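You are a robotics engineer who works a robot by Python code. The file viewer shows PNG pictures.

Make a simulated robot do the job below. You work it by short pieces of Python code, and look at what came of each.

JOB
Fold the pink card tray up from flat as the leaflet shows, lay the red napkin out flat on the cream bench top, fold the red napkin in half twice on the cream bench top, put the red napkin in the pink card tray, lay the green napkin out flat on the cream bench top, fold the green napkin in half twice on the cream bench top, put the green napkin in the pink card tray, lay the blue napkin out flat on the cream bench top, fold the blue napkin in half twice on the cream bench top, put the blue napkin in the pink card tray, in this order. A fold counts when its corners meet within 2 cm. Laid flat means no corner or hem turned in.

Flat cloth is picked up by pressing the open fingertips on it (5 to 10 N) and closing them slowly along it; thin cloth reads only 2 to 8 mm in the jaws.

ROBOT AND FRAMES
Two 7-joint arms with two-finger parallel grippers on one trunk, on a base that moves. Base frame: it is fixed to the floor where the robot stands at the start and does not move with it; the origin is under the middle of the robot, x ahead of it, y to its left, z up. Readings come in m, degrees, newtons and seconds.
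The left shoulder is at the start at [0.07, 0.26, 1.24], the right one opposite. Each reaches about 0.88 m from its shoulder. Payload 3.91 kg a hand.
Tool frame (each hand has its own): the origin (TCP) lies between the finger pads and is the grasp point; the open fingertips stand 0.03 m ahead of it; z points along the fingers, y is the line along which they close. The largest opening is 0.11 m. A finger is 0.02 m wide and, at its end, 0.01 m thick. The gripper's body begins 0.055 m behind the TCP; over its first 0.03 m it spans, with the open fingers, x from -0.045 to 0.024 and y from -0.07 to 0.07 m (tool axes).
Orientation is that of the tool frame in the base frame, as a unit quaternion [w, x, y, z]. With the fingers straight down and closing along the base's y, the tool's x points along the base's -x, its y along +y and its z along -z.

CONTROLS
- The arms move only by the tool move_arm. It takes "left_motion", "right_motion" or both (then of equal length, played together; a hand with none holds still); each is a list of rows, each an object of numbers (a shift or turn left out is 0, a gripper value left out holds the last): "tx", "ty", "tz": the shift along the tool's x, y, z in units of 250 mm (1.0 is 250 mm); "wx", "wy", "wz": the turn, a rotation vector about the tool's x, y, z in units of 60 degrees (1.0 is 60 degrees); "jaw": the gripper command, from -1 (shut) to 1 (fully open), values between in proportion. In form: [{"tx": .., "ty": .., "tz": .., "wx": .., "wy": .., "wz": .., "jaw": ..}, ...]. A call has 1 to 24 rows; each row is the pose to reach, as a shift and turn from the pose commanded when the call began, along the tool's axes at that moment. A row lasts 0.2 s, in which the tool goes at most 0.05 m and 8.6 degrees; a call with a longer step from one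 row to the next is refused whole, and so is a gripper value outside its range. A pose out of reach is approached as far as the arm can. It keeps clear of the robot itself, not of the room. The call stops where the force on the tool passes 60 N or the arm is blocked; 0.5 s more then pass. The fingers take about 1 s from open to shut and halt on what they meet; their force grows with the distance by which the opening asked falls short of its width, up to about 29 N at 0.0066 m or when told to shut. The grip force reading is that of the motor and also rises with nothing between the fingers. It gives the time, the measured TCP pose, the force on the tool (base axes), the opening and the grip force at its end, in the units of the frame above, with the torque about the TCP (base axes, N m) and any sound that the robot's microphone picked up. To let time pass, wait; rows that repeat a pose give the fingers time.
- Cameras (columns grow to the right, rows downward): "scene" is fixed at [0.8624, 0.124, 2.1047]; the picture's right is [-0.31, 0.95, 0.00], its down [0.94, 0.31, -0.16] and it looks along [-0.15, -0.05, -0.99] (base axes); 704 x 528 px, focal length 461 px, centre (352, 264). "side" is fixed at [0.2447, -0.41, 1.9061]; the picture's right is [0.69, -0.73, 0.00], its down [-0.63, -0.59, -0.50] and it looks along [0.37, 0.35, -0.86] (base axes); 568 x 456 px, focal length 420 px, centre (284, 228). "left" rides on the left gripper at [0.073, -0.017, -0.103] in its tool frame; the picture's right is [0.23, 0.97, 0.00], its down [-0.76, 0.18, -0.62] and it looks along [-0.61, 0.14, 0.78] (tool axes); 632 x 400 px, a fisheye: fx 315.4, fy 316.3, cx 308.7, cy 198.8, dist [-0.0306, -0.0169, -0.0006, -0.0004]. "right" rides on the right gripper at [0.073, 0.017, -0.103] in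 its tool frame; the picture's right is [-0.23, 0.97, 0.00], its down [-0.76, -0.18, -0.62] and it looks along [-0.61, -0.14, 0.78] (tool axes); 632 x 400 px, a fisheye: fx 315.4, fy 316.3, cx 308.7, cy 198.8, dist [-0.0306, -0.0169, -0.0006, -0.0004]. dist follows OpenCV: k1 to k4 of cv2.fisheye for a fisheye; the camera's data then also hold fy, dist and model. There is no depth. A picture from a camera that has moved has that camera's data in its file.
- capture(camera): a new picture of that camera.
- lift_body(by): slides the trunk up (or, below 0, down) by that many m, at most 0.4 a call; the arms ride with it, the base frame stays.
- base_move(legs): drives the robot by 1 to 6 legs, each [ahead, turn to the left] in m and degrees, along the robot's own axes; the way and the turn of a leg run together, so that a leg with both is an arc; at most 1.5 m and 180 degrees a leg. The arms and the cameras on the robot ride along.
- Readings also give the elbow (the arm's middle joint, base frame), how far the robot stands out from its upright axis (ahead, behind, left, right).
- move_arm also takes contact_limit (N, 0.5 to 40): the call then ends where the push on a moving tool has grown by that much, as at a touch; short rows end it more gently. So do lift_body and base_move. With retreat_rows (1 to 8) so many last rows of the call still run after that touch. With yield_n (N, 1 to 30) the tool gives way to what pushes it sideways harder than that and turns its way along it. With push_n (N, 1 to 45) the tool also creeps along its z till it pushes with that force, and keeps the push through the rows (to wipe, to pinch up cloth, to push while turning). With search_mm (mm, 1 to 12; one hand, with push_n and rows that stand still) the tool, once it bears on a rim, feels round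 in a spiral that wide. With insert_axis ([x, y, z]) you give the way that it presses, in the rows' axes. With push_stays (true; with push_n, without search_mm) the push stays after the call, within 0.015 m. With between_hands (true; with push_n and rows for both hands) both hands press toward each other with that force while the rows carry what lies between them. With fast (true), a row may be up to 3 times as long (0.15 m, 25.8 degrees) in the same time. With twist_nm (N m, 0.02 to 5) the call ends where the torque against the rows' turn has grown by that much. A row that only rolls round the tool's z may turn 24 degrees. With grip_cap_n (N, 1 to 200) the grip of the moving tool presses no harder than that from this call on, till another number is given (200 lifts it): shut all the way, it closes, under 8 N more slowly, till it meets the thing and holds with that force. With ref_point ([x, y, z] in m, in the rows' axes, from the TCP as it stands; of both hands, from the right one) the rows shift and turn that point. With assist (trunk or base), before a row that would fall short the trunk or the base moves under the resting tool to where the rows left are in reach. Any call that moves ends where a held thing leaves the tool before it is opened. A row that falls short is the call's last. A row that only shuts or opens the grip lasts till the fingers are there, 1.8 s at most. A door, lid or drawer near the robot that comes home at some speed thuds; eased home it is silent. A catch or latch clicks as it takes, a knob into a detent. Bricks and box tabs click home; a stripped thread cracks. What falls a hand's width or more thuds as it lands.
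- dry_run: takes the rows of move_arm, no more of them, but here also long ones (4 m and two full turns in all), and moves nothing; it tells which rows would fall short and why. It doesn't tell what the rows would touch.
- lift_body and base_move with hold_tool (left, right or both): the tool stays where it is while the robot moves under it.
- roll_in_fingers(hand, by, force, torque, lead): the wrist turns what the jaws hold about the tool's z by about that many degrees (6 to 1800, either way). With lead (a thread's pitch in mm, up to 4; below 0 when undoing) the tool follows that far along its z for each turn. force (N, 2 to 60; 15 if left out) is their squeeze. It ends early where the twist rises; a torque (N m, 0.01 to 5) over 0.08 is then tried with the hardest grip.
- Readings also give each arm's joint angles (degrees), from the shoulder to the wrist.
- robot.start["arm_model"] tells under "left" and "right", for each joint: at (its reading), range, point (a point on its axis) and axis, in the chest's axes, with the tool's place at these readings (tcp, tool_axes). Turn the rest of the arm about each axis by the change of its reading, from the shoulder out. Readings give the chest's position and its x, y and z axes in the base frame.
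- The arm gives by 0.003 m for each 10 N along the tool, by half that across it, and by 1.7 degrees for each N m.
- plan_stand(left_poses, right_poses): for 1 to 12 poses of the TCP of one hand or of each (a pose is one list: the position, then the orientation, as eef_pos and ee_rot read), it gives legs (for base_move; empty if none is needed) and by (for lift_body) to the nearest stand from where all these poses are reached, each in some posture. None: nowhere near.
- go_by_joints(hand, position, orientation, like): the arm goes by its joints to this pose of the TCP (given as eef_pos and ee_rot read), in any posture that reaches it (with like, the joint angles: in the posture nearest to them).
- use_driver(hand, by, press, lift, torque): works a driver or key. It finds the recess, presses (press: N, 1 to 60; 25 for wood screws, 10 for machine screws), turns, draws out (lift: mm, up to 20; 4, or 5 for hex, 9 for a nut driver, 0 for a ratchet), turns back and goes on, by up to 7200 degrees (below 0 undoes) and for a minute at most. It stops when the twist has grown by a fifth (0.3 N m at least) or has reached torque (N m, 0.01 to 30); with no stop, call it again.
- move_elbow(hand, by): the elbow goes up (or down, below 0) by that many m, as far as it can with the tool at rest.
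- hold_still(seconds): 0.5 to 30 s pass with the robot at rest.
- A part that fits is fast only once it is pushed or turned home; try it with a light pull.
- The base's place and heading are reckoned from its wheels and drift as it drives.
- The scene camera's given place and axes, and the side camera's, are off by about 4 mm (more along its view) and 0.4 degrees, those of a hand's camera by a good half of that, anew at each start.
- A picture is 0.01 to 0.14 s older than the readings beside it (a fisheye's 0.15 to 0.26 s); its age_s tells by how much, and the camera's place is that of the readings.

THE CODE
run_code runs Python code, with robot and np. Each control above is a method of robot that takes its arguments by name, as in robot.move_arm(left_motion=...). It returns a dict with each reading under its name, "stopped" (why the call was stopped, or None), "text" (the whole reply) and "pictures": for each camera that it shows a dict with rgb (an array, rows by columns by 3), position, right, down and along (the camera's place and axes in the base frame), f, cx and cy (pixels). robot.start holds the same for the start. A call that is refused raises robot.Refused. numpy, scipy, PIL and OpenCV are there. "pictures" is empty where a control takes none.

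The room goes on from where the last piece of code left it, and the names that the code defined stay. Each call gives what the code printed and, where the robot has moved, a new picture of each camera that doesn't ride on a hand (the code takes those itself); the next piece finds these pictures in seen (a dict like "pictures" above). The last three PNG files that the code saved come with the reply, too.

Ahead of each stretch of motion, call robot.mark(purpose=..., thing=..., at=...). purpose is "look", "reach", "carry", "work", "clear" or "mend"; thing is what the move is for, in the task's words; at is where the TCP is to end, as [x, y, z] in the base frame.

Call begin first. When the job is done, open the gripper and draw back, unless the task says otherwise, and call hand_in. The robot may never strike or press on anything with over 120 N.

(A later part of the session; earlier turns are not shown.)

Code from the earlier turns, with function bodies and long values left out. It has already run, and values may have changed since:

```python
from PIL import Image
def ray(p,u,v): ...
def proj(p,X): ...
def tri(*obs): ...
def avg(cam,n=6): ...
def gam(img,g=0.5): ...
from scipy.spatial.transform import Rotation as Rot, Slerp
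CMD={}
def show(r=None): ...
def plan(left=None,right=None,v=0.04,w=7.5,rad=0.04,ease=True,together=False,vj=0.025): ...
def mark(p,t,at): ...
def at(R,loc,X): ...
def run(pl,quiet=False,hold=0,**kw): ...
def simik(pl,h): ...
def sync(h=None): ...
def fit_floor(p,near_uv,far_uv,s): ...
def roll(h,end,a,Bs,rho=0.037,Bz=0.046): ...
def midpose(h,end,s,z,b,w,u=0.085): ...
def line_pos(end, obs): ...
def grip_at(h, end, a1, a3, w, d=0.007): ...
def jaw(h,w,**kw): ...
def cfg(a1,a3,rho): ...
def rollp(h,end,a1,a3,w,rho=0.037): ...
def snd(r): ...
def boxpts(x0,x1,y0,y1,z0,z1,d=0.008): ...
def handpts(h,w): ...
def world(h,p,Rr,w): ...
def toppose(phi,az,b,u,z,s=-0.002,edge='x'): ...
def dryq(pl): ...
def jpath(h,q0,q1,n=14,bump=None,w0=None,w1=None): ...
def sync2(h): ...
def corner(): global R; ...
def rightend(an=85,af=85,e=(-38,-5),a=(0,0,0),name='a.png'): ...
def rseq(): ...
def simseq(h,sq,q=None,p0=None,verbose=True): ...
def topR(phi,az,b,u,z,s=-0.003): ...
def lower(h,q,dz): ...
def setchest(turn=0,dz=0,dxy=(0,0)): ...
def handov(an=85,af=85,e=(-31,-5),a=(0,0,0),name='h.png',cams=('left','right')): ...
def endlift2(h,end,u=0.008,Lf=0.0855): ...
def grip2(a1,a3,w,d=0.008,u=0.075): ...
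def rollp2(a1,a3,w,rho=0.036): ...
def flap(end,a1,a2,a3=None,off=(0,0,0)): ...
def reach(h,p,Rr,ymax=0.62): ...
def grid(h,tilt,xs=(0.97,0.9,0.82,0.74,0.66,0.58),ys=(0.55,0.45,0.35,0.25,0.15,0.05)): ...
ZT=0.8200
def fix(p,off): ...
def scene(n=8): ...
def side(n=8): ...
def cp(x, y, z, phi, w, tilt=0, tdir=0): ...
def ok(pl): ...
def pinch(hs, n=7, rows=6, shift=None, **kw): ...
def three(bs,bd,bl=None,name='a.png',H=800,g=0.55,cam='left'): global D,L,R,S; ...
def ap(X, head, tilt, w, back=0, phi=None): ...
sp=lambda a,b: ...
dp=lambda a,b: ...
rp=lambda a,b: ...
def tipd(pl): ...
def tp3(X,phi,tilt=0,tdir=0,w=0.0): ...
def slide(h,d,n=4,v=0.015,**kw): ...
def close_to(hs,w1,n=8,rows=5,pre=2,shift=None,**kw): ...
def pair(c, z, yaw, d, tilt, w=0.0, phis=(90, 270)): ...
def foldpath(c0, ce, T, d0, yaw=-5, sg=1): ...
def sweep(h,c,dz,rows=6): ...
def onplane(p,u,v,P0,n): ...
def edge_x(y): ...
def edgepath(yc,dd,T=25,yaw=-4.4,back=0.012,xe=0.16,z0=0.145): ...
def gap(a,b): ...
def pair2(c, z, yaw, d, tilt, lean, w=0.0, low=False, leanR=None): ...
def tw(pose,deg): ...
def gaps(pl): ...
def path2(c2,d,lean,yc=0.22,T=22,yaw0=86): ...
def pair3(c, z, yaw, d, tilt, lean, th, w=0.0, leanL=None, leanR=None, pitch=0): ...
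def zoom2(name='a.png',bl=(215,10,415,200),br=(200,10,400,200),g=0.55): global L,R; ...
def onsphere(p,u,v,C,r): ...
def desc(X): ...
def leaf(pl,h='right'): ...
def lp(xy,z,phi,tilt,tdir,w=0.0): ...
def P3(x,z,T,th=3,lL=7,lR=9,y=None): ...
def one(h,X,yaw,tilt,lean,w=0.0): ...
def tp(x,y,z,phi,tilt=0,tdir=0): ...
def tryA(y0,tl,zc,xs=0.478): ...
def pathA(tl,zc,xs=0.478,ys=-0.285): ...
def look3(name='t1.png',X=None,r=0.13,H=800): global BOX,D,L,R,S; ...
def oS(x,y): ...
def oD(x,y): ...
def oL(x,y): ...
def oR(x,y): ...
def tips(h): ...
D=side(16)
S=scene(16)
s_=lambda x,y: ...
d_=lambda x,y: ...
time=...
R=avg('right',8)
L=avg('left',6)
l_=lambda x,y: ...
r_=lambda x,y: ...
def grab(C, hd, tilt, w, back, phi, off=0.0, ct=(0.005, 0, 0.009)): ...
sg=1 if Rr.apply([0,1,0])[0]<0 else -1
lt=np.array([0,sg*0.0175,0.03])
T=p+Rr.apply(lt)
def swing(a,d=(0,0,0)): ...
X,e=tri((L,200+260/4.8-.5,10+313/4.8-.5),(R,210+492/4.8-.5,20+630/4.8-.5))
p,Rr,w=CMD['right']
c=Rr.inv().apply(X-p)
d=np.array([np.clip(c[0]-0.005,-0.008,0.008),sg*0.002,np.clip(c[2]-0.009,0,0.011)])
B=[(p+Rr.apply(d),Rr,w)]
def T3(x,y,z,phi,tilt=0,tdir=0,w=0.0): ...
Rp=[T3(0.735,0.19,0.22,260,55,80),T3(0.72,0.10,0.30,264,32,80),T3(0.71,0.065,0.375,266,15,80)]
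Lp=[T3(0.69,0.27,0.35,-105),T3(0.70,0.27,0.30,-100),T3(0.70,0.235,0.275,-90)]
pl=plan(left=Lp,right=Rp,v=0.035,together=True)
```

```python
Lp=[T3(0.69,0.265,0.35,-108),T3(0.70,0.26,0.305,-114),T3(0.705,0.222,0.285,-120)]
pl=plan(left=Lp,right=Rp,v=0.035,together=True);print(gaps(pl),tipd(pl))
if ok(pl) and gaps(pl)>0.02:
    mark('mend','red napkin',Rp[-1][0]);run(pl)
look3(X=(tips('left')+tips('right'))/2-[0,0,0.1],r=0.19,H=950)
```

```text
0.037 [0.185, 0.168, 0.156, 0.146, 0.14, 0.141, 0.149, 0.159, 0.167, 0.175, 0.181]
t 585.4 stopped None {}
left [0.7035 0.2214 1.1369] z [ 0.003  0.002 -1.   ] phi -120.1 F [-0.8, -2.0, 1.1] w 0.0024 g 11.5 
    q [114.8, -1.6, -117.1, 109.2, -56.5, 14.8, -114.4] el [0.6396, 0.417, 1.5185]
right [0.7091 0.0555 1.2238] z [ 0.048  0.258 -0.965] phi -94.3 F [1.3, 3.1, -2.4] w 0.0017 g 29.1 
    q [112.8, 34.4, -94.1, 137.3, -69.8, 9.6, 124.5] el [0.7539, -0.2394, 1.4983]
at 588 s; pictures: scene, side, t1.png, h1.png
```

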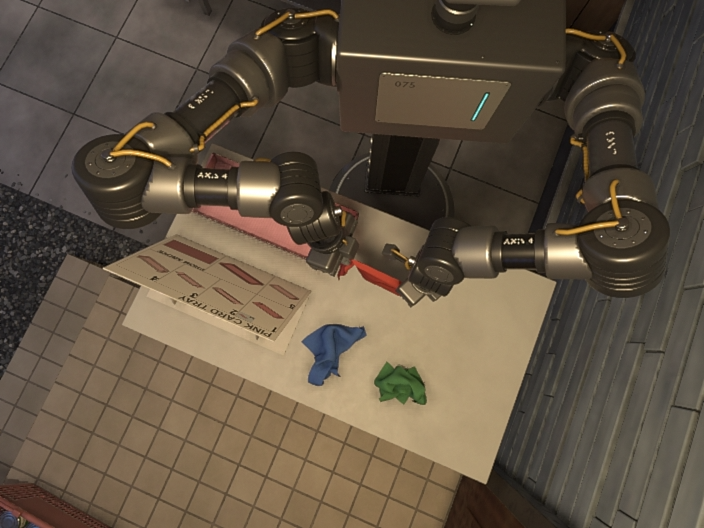

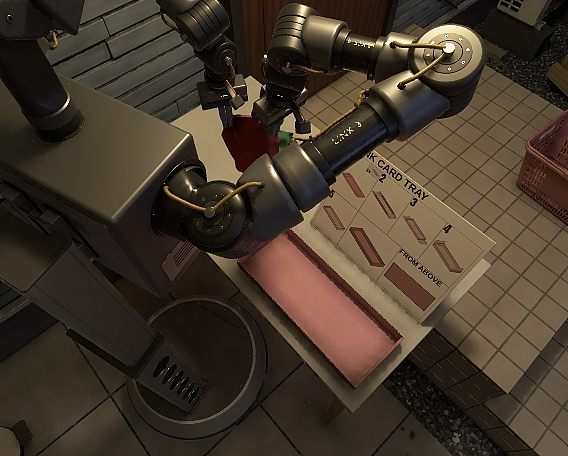

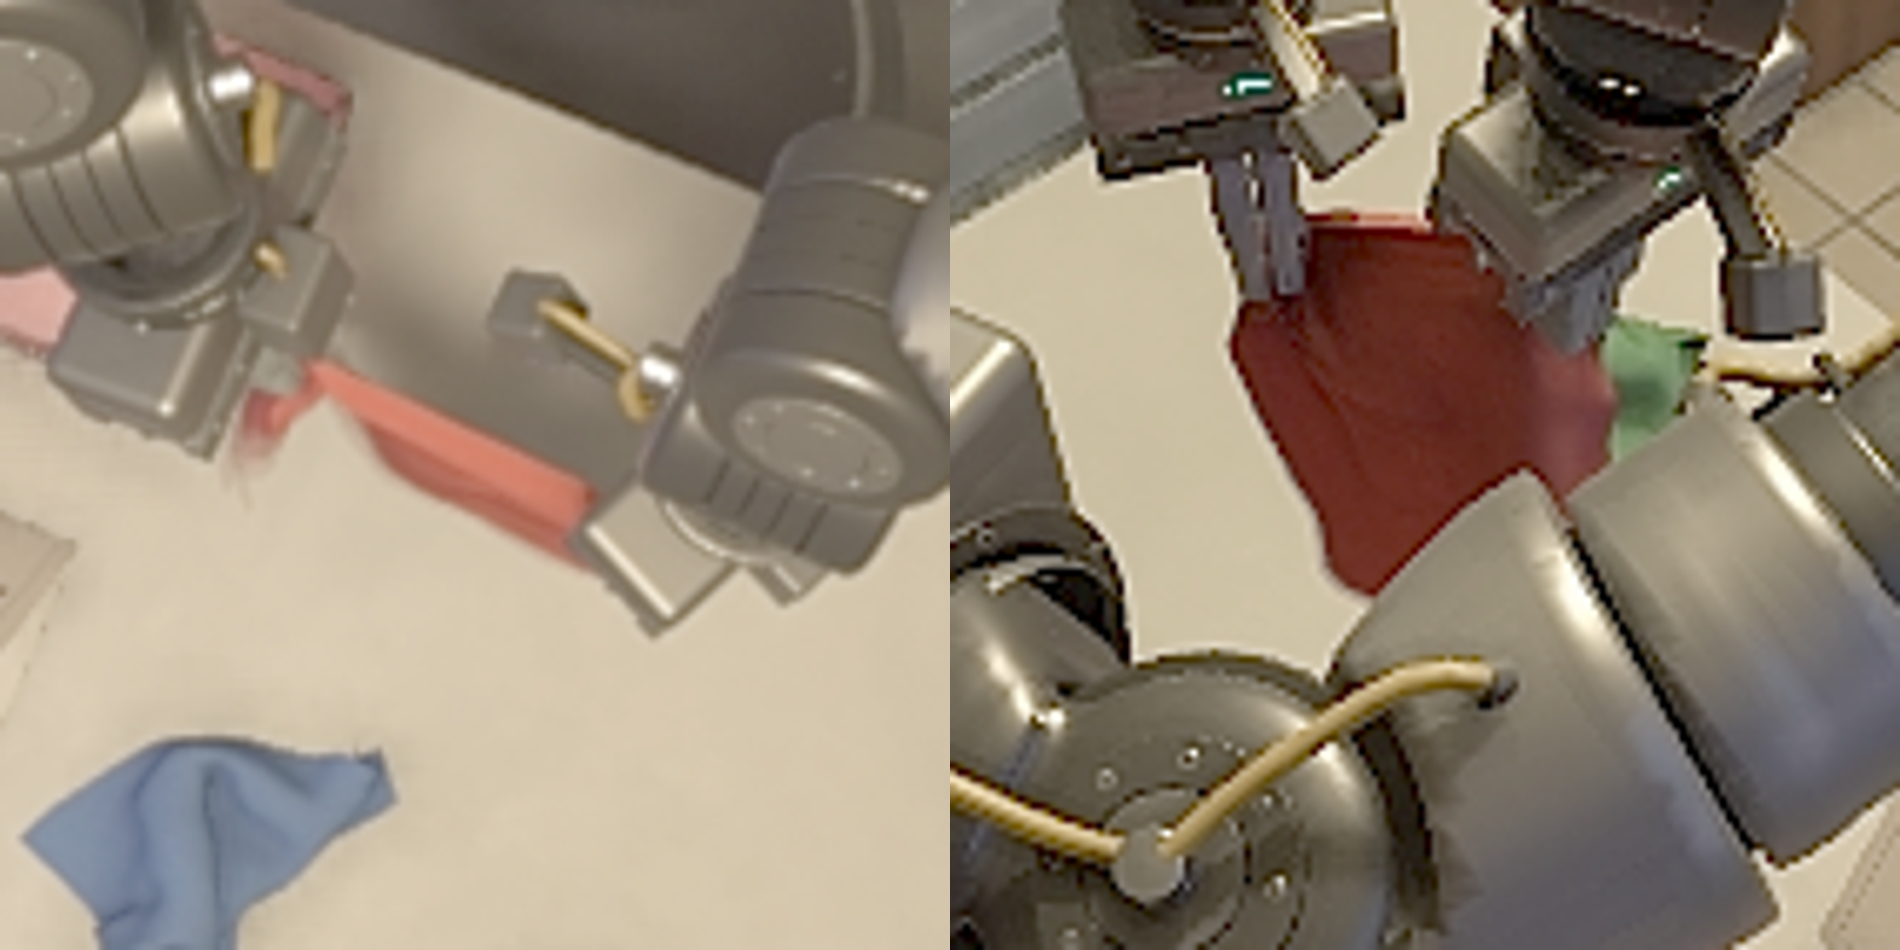

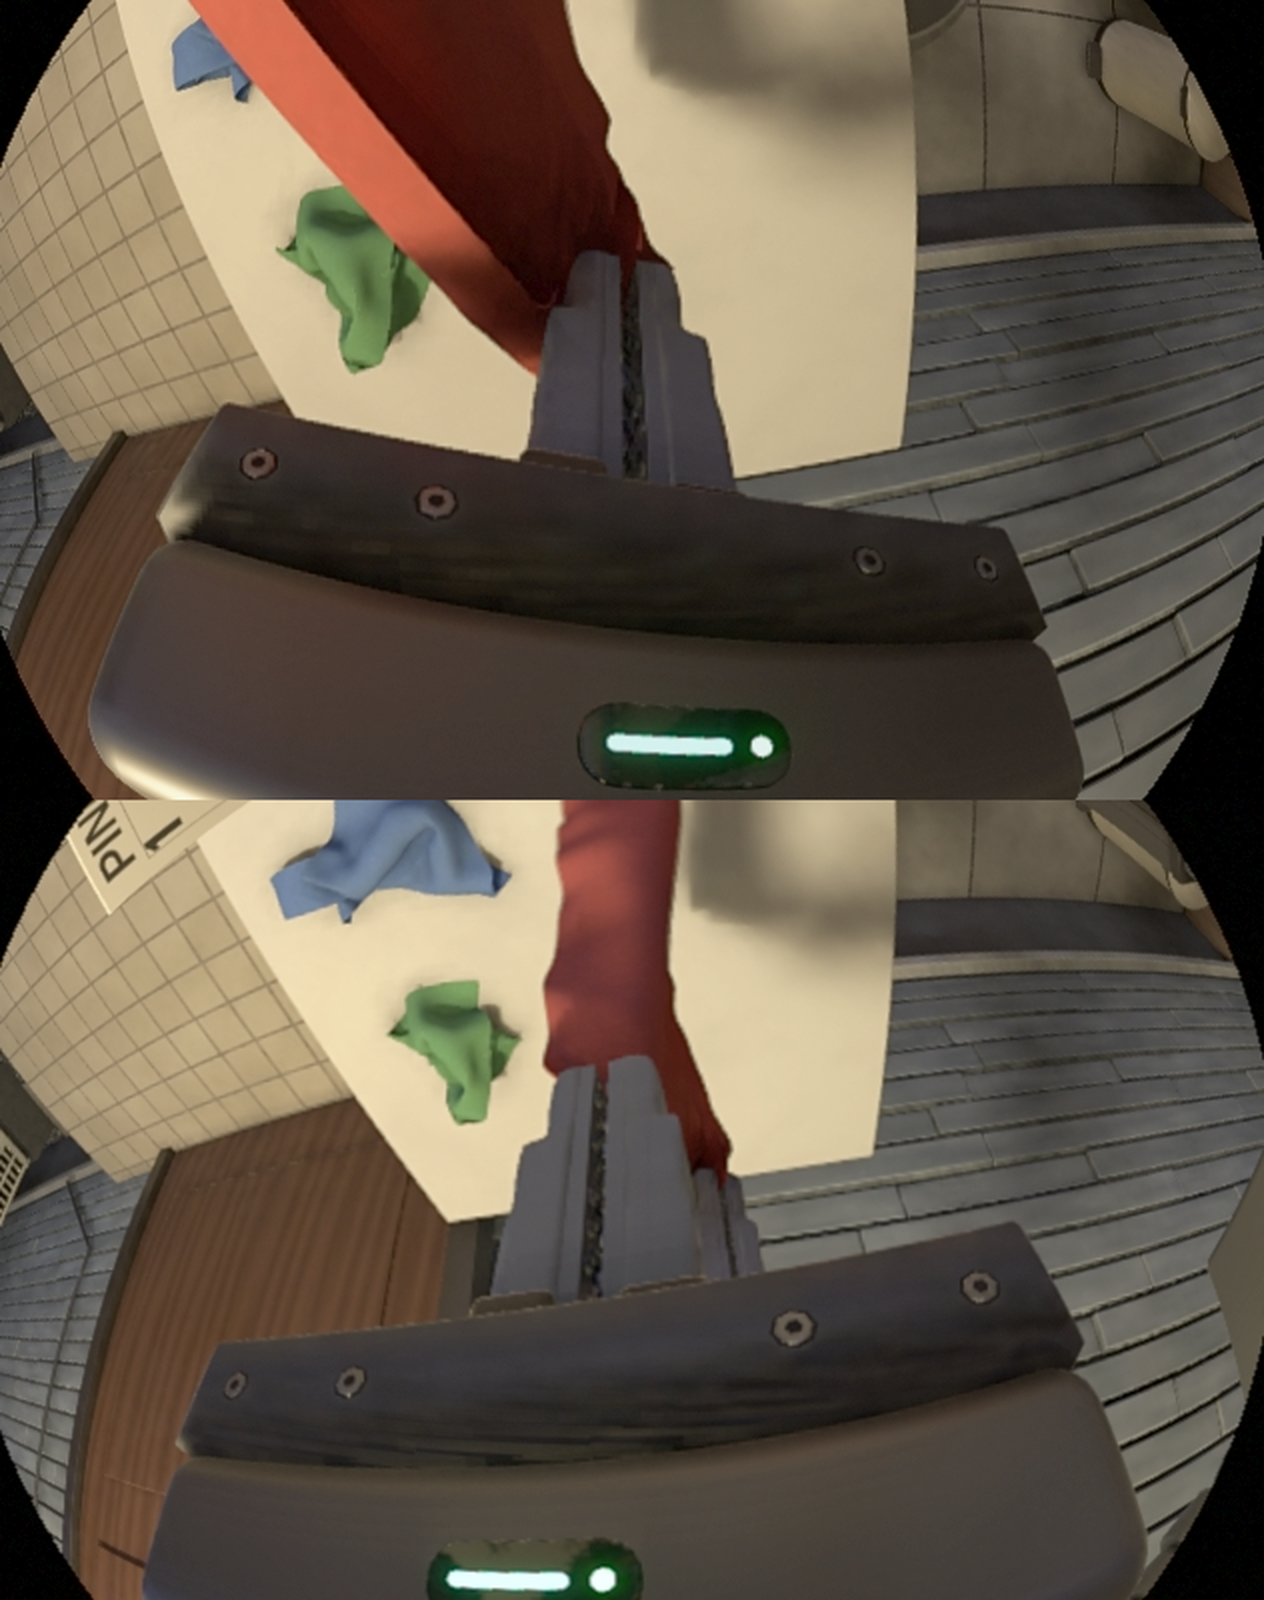

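```python
Lp=[T3(0.705,0.205,0.255,-120,w=0.0),T3(0.705,0.20,0.245,-118,w=0.03),T3(0.705,0.26,0.27,-70,w=0.04),T3(0.71,0.28,0.26,10,20,-100,w=0.04),ap(np.array([0.71,0.125,ZT+0.175]),-100,58,0.04,0.10,phi=80)]
pl=plan(left=Lp,v=0.04,w=8,vj=0.015,rad=0.02);print(min(gap(x,CMD['right']) for x in pl['left']),simik(pl,'left'),len(pl['left']))
h=len(pl['left'])//2
print(dryq({'left':pl['left'][:h]})[:200])
```

```text
0.02798473529768076 (array([0.41, 0.4 , 0.4 , 0.41, 0.42, 0.43, 0.44, 0.45, 0.46, 0.47, 0.48, 0.49, 0.5 , 0.51, 0.52, 0.53, 0.54, 0.55, 0.56, 0.57, 0.58, 0.58, 0.58,
       0.59, 0.59, 0.59, 0.59, 0.6 , 0.6 , 0.6 , 0.6 ]), array([ 72.,  29., -90.,  93., -44.,  28.,  44.])) 31
every row is in reach
at 589 s; pictures: scene, side
```

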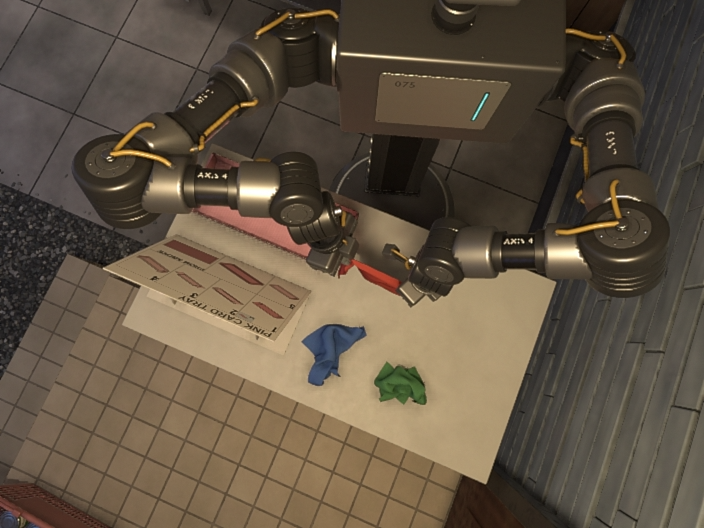

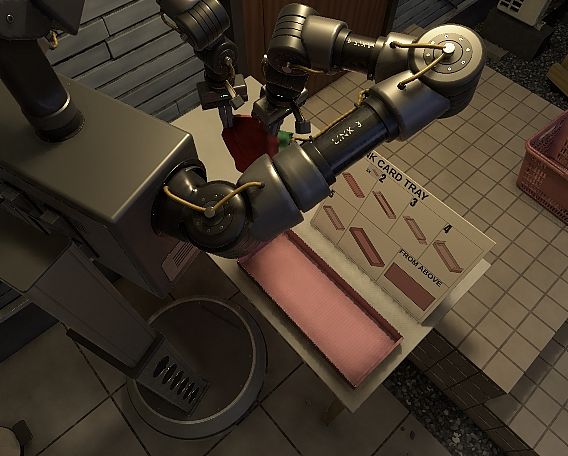

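```python
Lp=[T3(0.705,0.214,0.268,-120,w=0.012),T3(0.705,0.214,0.262,-117,w=0.03)]+Lp[2:]
pl=plan(left=Lp,v=0.04,w=8,vj=0.015,rad=0.02);print(min(gap(x,CMD['right']) for x in pl['left']),simik(pl,'left')[0].max())
mark('mend','red napkin',Lp[-1][0]);run(pl)
time.sleep(2.4)
look3(X=tips('right')-[0,-0.02,0.15],r=0.17,H=950)
```

```text
0.03951923902543403 0.6
t 595.6 stopped None {}
left [0.7269 0.2346 1.0639] z [-0.145 -0.831 -0.537] phi 80.5 F [-0.2, 0.2, -0.4] w 0.04 g 0.2 
    q [71.2, 28.7, -89.1, 93.4, -45.0, 27.5, 44.2] el [0.5735, 0.6026, 1.2633]
right [0.7088 0.0556 1.2236] z [ 0.048  0.26  -0.964] phi -94.1 F [0.2, -0.5, 0.0] w 0.0017 g 29.2 
    q [112.7, 34.6, -94.2, 137.4, -69.7, 9.4, 124.4] el [0.7529, -0.2448, 1.4985]
at 597 s; pictures: scene, side, t1.png, h1.png
```

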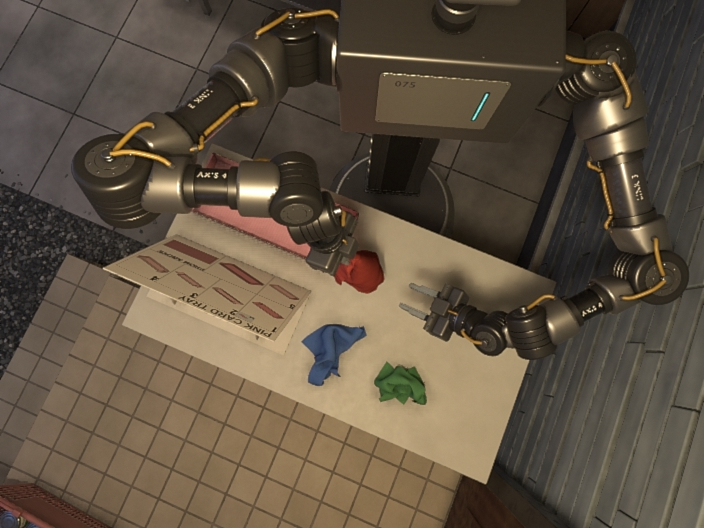

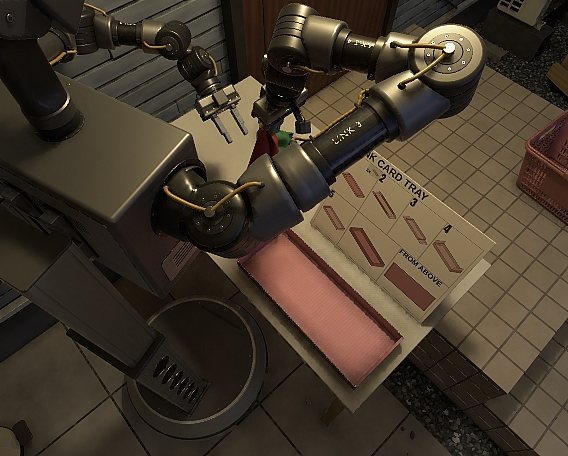

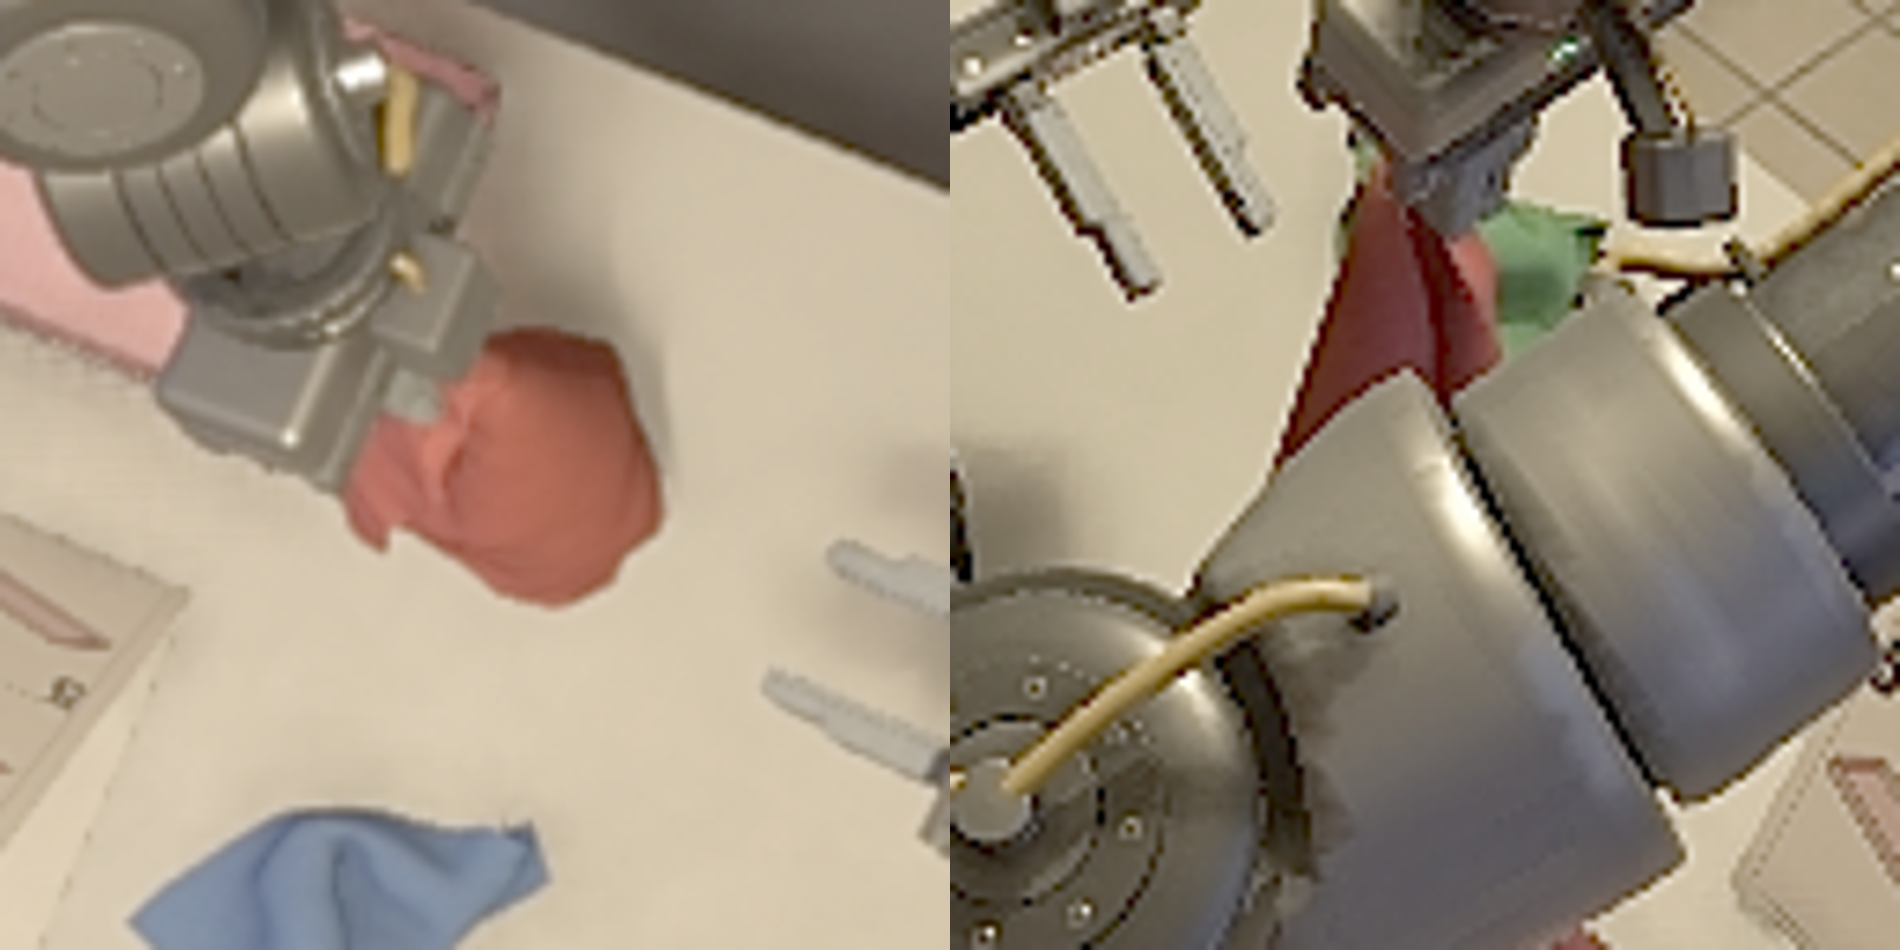

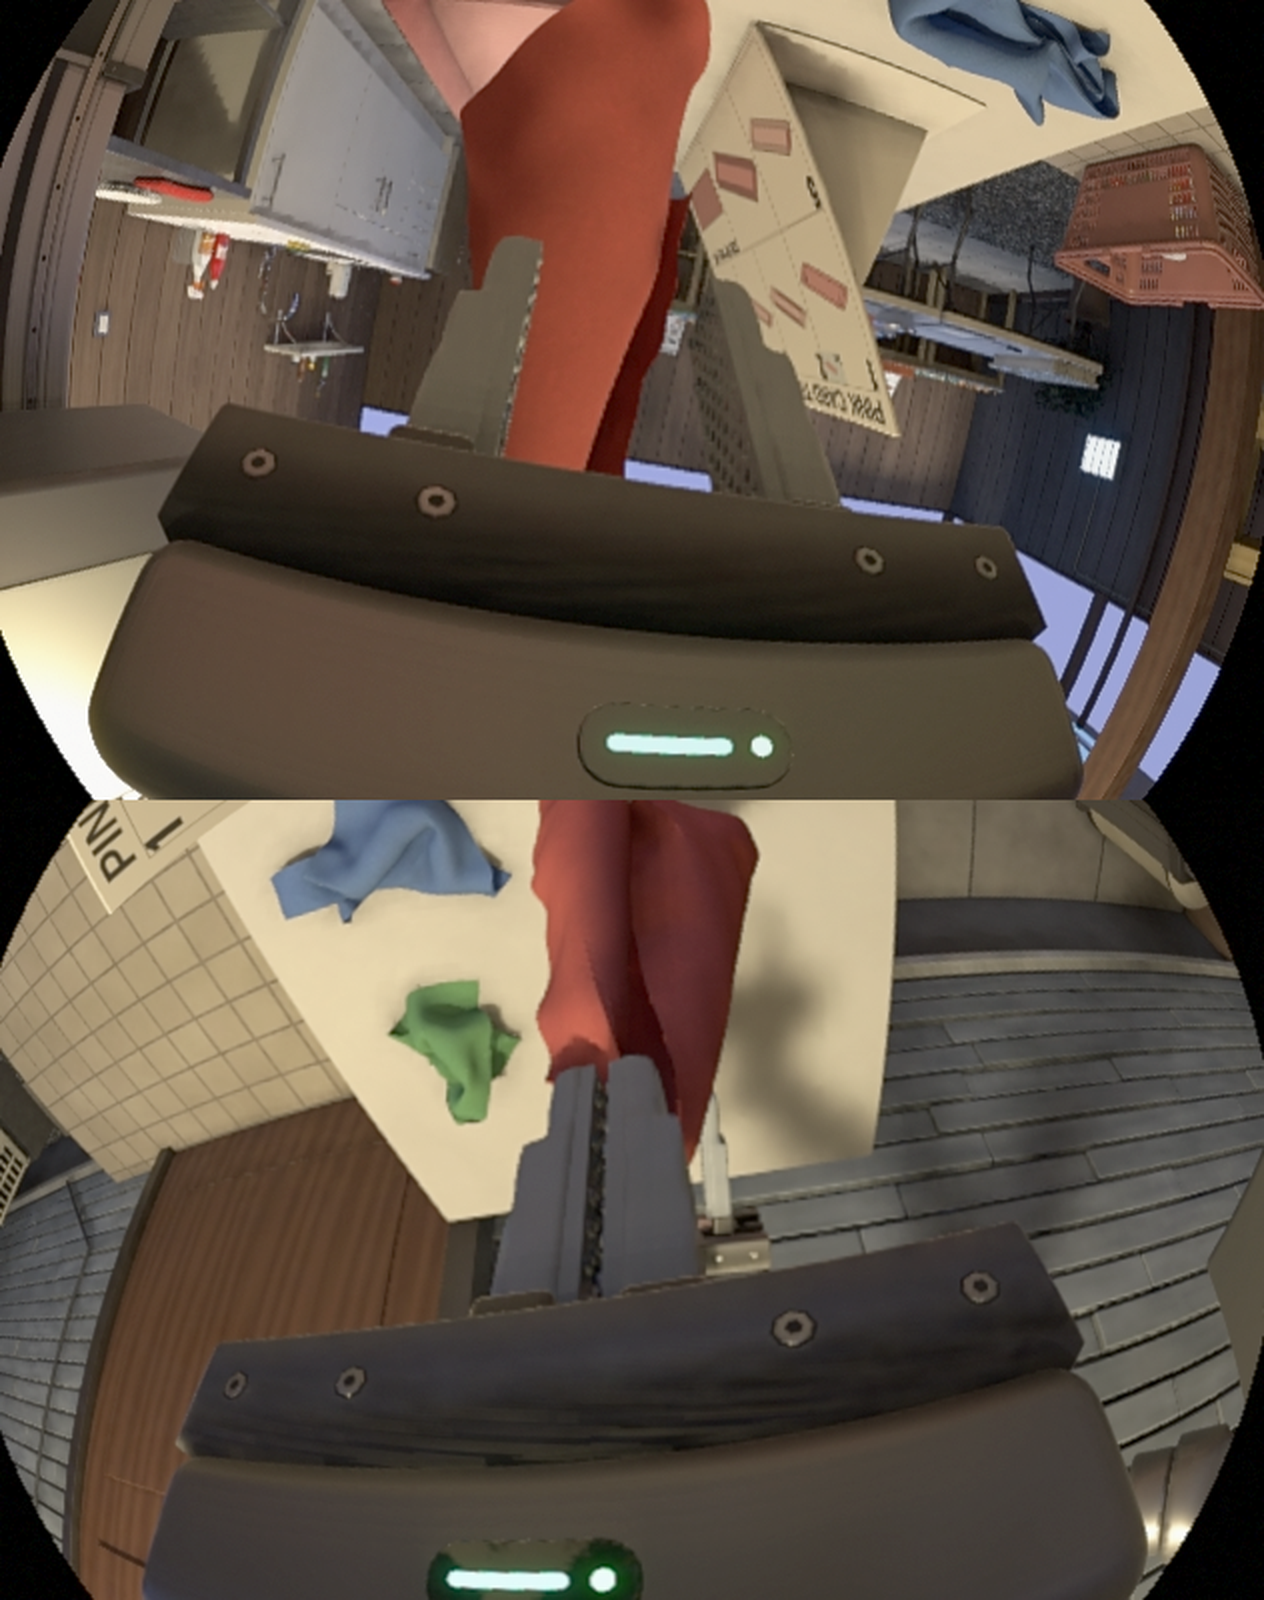

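```python
look3(X=tips('right')-[0,-0.02,0.18],r=0.12,H=950)
P=tips('right')
L=avg('left',8);R=avg('right',8)
a=Image.fromarray(gam(L['rgb'],0.5)).crop((220,0,370,240)).resize((900,1440),Image.LANCZOS)
b=Image.fromarray(gam(R['rgb'],0.5)).crop((240,0,390,240)).resize((900,1440),Image.LANCZOS)
im=Image.new('RGB',(1800,1440));im.paste(a,(0,0));im.paste(b,(900,0));im.save('h1.png')
```

```text
at 597 s; pictures: t1.png, h1.png
```

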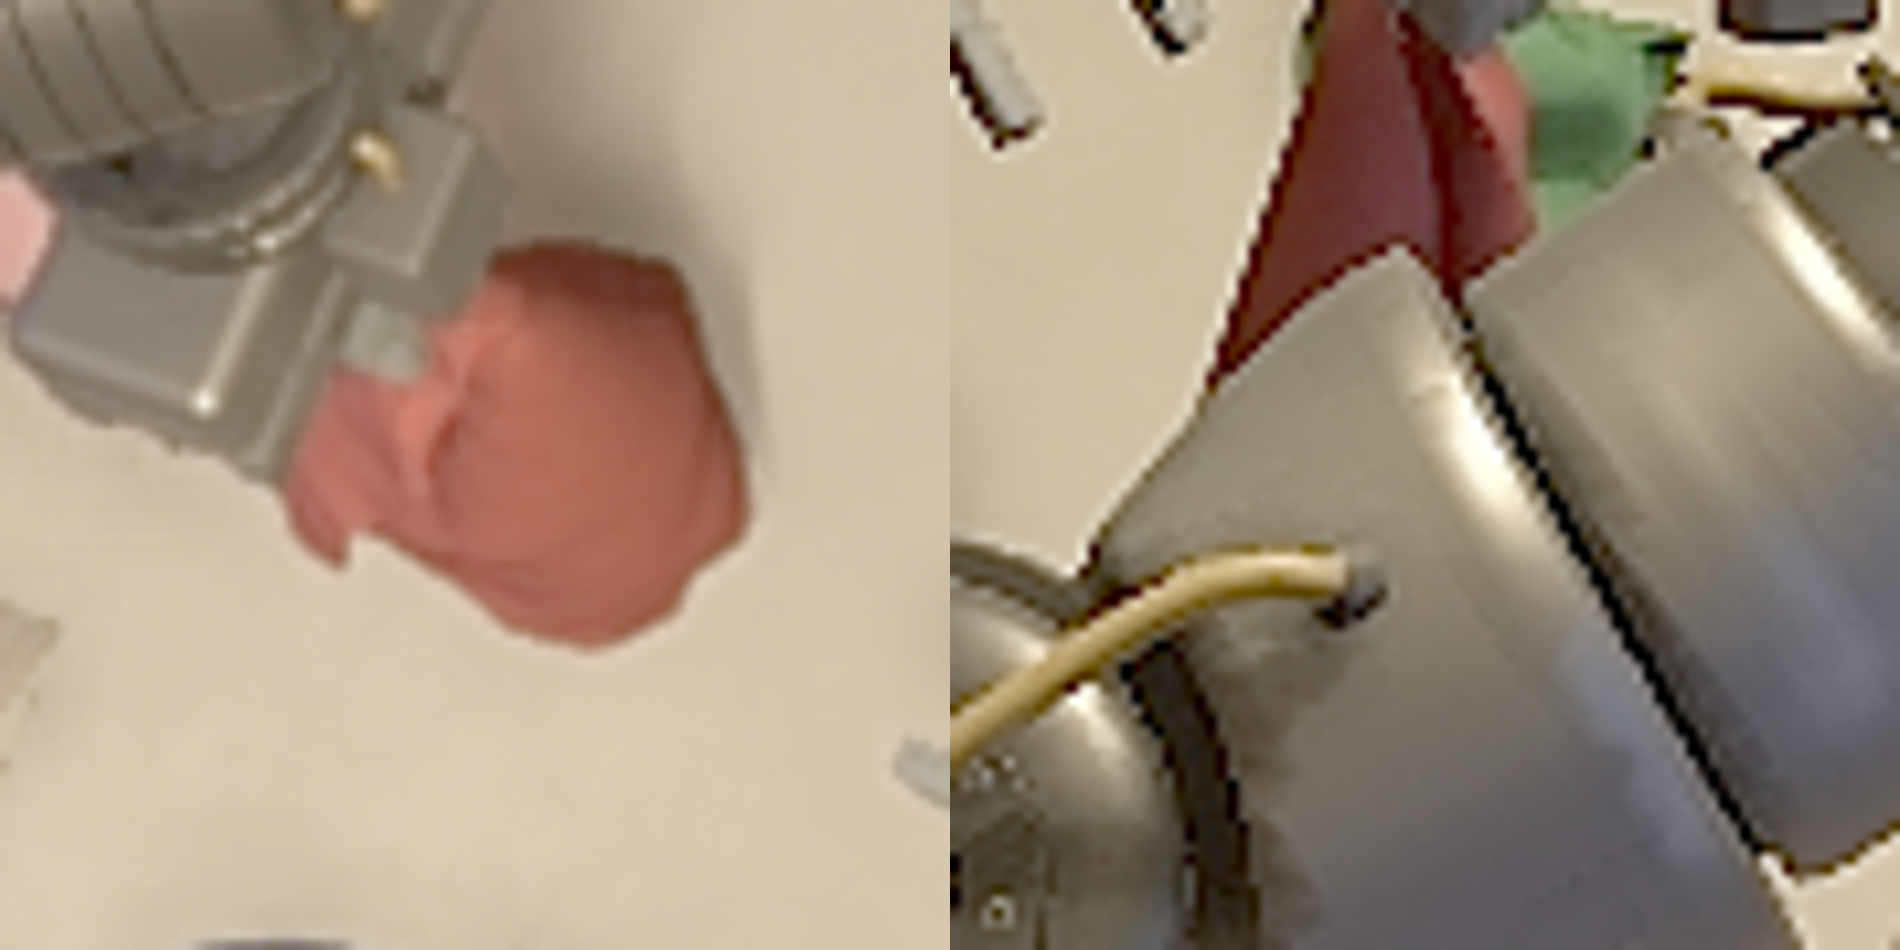

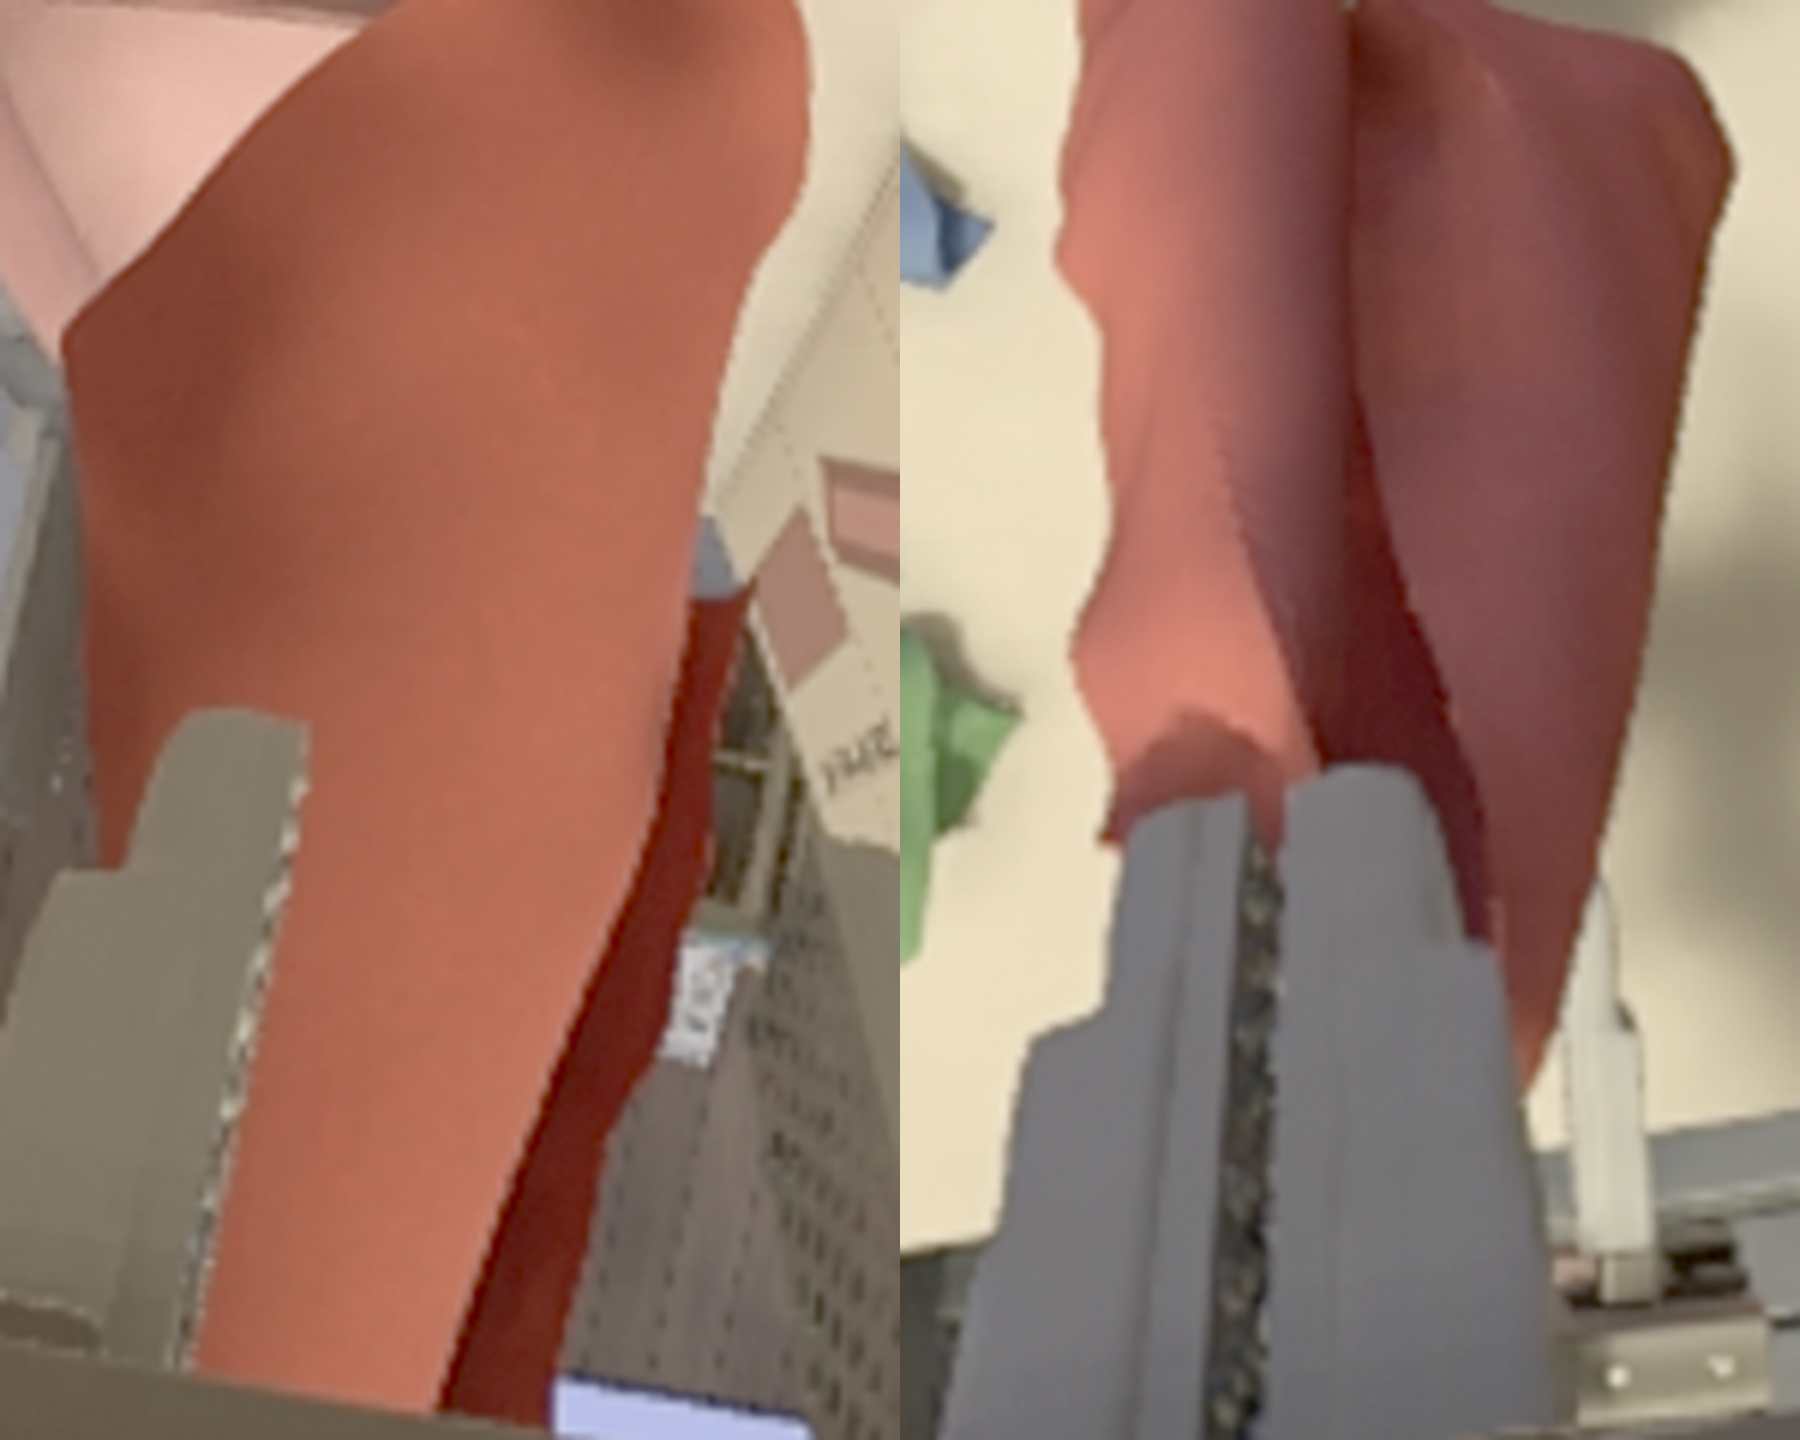

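```python
l_=lambda x,y:(L,220+x/6-0.5,y/6-0.5)
r_=lambda x,y:(R,240+(x-900)/6-0.5,y/6-0.5)
def pS(X): return ((np.array(proj(S,X))+0.5-BOX[0]['S'][:2])*BOX[1]/(BOX[0]['S'][2]-BOX[0]['S'][0])).round()
def pD(X): return ((np.array(proj(D,X))+0.5-BOX[0]['D'][:2])*BOX[1]/(BOX[0]['D'][2]-BOX[0]['D'][0])+[BOX[1],0]).round()
X,e=tri(l_(748,590),oS(343,570));print('side corner',X,X-P,e,(np.array(proj(R,X))+.5-[240,0])*6+[900,0])
for q in ((805,185),(750,270),(660,790),(800,20),(65,340)):
    o,d=ray(*l_(*q))
    for y in (0.06,0.08,0.10,0.12,0.14):
        X=o+d*(y-o[1])/d[1];print(q,X.round(3),round(np.linalg.norm(X-P),3),pS(X))
```

```text
side corner [0.7383 0.0542 0.9832] [ 0.0281 -0.0093 -0.2115] [0.0, 0.0] [1088.5781   59.6089]
(805, 185) [0.735 0.06  0.909] 0.287 [374. 595.]
(805, 185) [0.735 0.08  0.919] 0.277 [443. 614.]
(805, 185) [0.735 0.1   0.929] 0.269 [514. 632.]
(805, 185) [0.735 0.12  0.939] 0.263 [586. 651.]
(805, 185) [0.734 0.14  0.949] 0.258 [659. 670.]
(750, 270) [0.729 0.06  0.928] 0.267 [380. 565.]
(750, 270) [0.729 0.08  0.937] 0.259 [450. 586.]
(750, 270) [0.729 0.1   0.945] 0.253 [521. 606.]
(750, 270) [0.729 0.12  0.954] 0.248 [593. 627.]
(750, 270) [0.73  0.14  0.963] 0.245 [667. 649.]
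(660, 790) [0.731 0.06  1.02 ] 0.176 [371. 531.]
(660, 790) [0.731 0.08  1.023] 0.174 [447. 555.]
(660, 790) [0.731 0.1   1.025] 0.175 [524. 579.]
(660, 790) [0.731 0.12  1.028] 0.177 [601. 604.]
(660, 790) [0.731 0.14  1.031] 0.182 [679. 628.]
(800, 20) [0.729 0.06  0.874] 0.321 [383. 588.]
(800, 20) [0.729 0.08  0.886] 0.309 [450. 606.]
(800, 20) [0.729 0.1   0.899] 0.299 [518. 625.]
(800, 20) [0.73  0.12  0.911] 0.29 [588. 644.]
(800, 20) [0.73  0.14  0.923] 0.283 [660. 663.]
(65, 340) [0.615 0.06  0.959] 0.254 [510. 151.]
(65, 340) [0.623 0.08  0.966] 0.246 [573. 196.]
(65, 340) [0.631 0.1   0.972] 0.239 [637. 242.]
(65, 340) [0.639 0.12  0.979] 0.234 [702. 289.]
(65, 340) [0.647 0.14  0.986] 0.231 [768. 336.]
at 597 s; pictures: none, as the robot has not moved
```

```python
Rp=[T3(0.705,0.085,0.385,331,15,145)]
pl=plan(right=Rp,v=0.03,w=6.5);print(dryq(pl)[:200],leaf(pl),min(gap(CMD['left'],x) for x in pl['right']))
if ok(pl):
    mark('mend','red napkin',Rp[-1][0]);run(pl);time.sleep(2.4);scene(1);time.sleep(2.4)
def both(bl=(220,0,370,240),br=(240,0,390,240),k=6):
    global L,R,BL,BR,KK
    L=avg('left',6);R=avg('right',6);BL,BR,KK=bl,br,k
    a=Image.fromarray(gam(L['rgb'],0.5)).crop(bl);b=Image.fromarray(gam(R['rgb'],0.5)).crop(br)
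    a=a.resize((a.width*k,a.height*k),Image.LANCZOS);b=b.resize((b.width*k,b.height*k),Image.LANCZOS)
    im=Image.new('RGB',(a.width+b.width,max(a.height,b.height)));im.paste(a,(0,0));im.paste(b,(a.width,0));im.save('h1.png')
def l_(x,y): return (L,BL[0]+x/KK-0.5,BL[1]+y/KK-0.5)
def r_(x,y): return (R,BR[0]+(x-(BL[2]-BL[0])*KK)/KK-0.5,BR[1]+y/KK-0.5)
def pL(X): return ((np.array(proj(L,X))+.5-BL[:2])*KK).round()
def pR(X): return ((np.array(proj(R,X))+.5-BR[:2])*KK+[(BL[2]-BL[0])*KK,0]).round()
look3(X=tips('right')-[0,-0.02,0.18],r=0.12,H=950);both()
```

```text
every row is in reach 0.258 0.17808876356037454
t 599.5 stopped None {}
left [0.727  0.2344 1.0639] z [-0.147 -0.831 -0.537] phi 80.2 F [-0.2, 1.2, -0.4] w 0.04 g 0.1 
    q [72.2, 28.8, -90.5, 93.8, -43.6, 27.9, 45.0] el [0.5768, 0.603, 1.2648]
right [0.712  0.0791 1.2337] z [-0.209  0.156 -0.965] phi -29.3 F [-0.4, 0.2, -0.4] w 0.0017 g 28.4 
    q [112.2, 29.0, -95.6, 121.9, -70.5, 27.8, 51.4] el [0.7639, -0.2039, 1.5007]
at 604 s; pictures: scene, side, t1.png, h1.png
```

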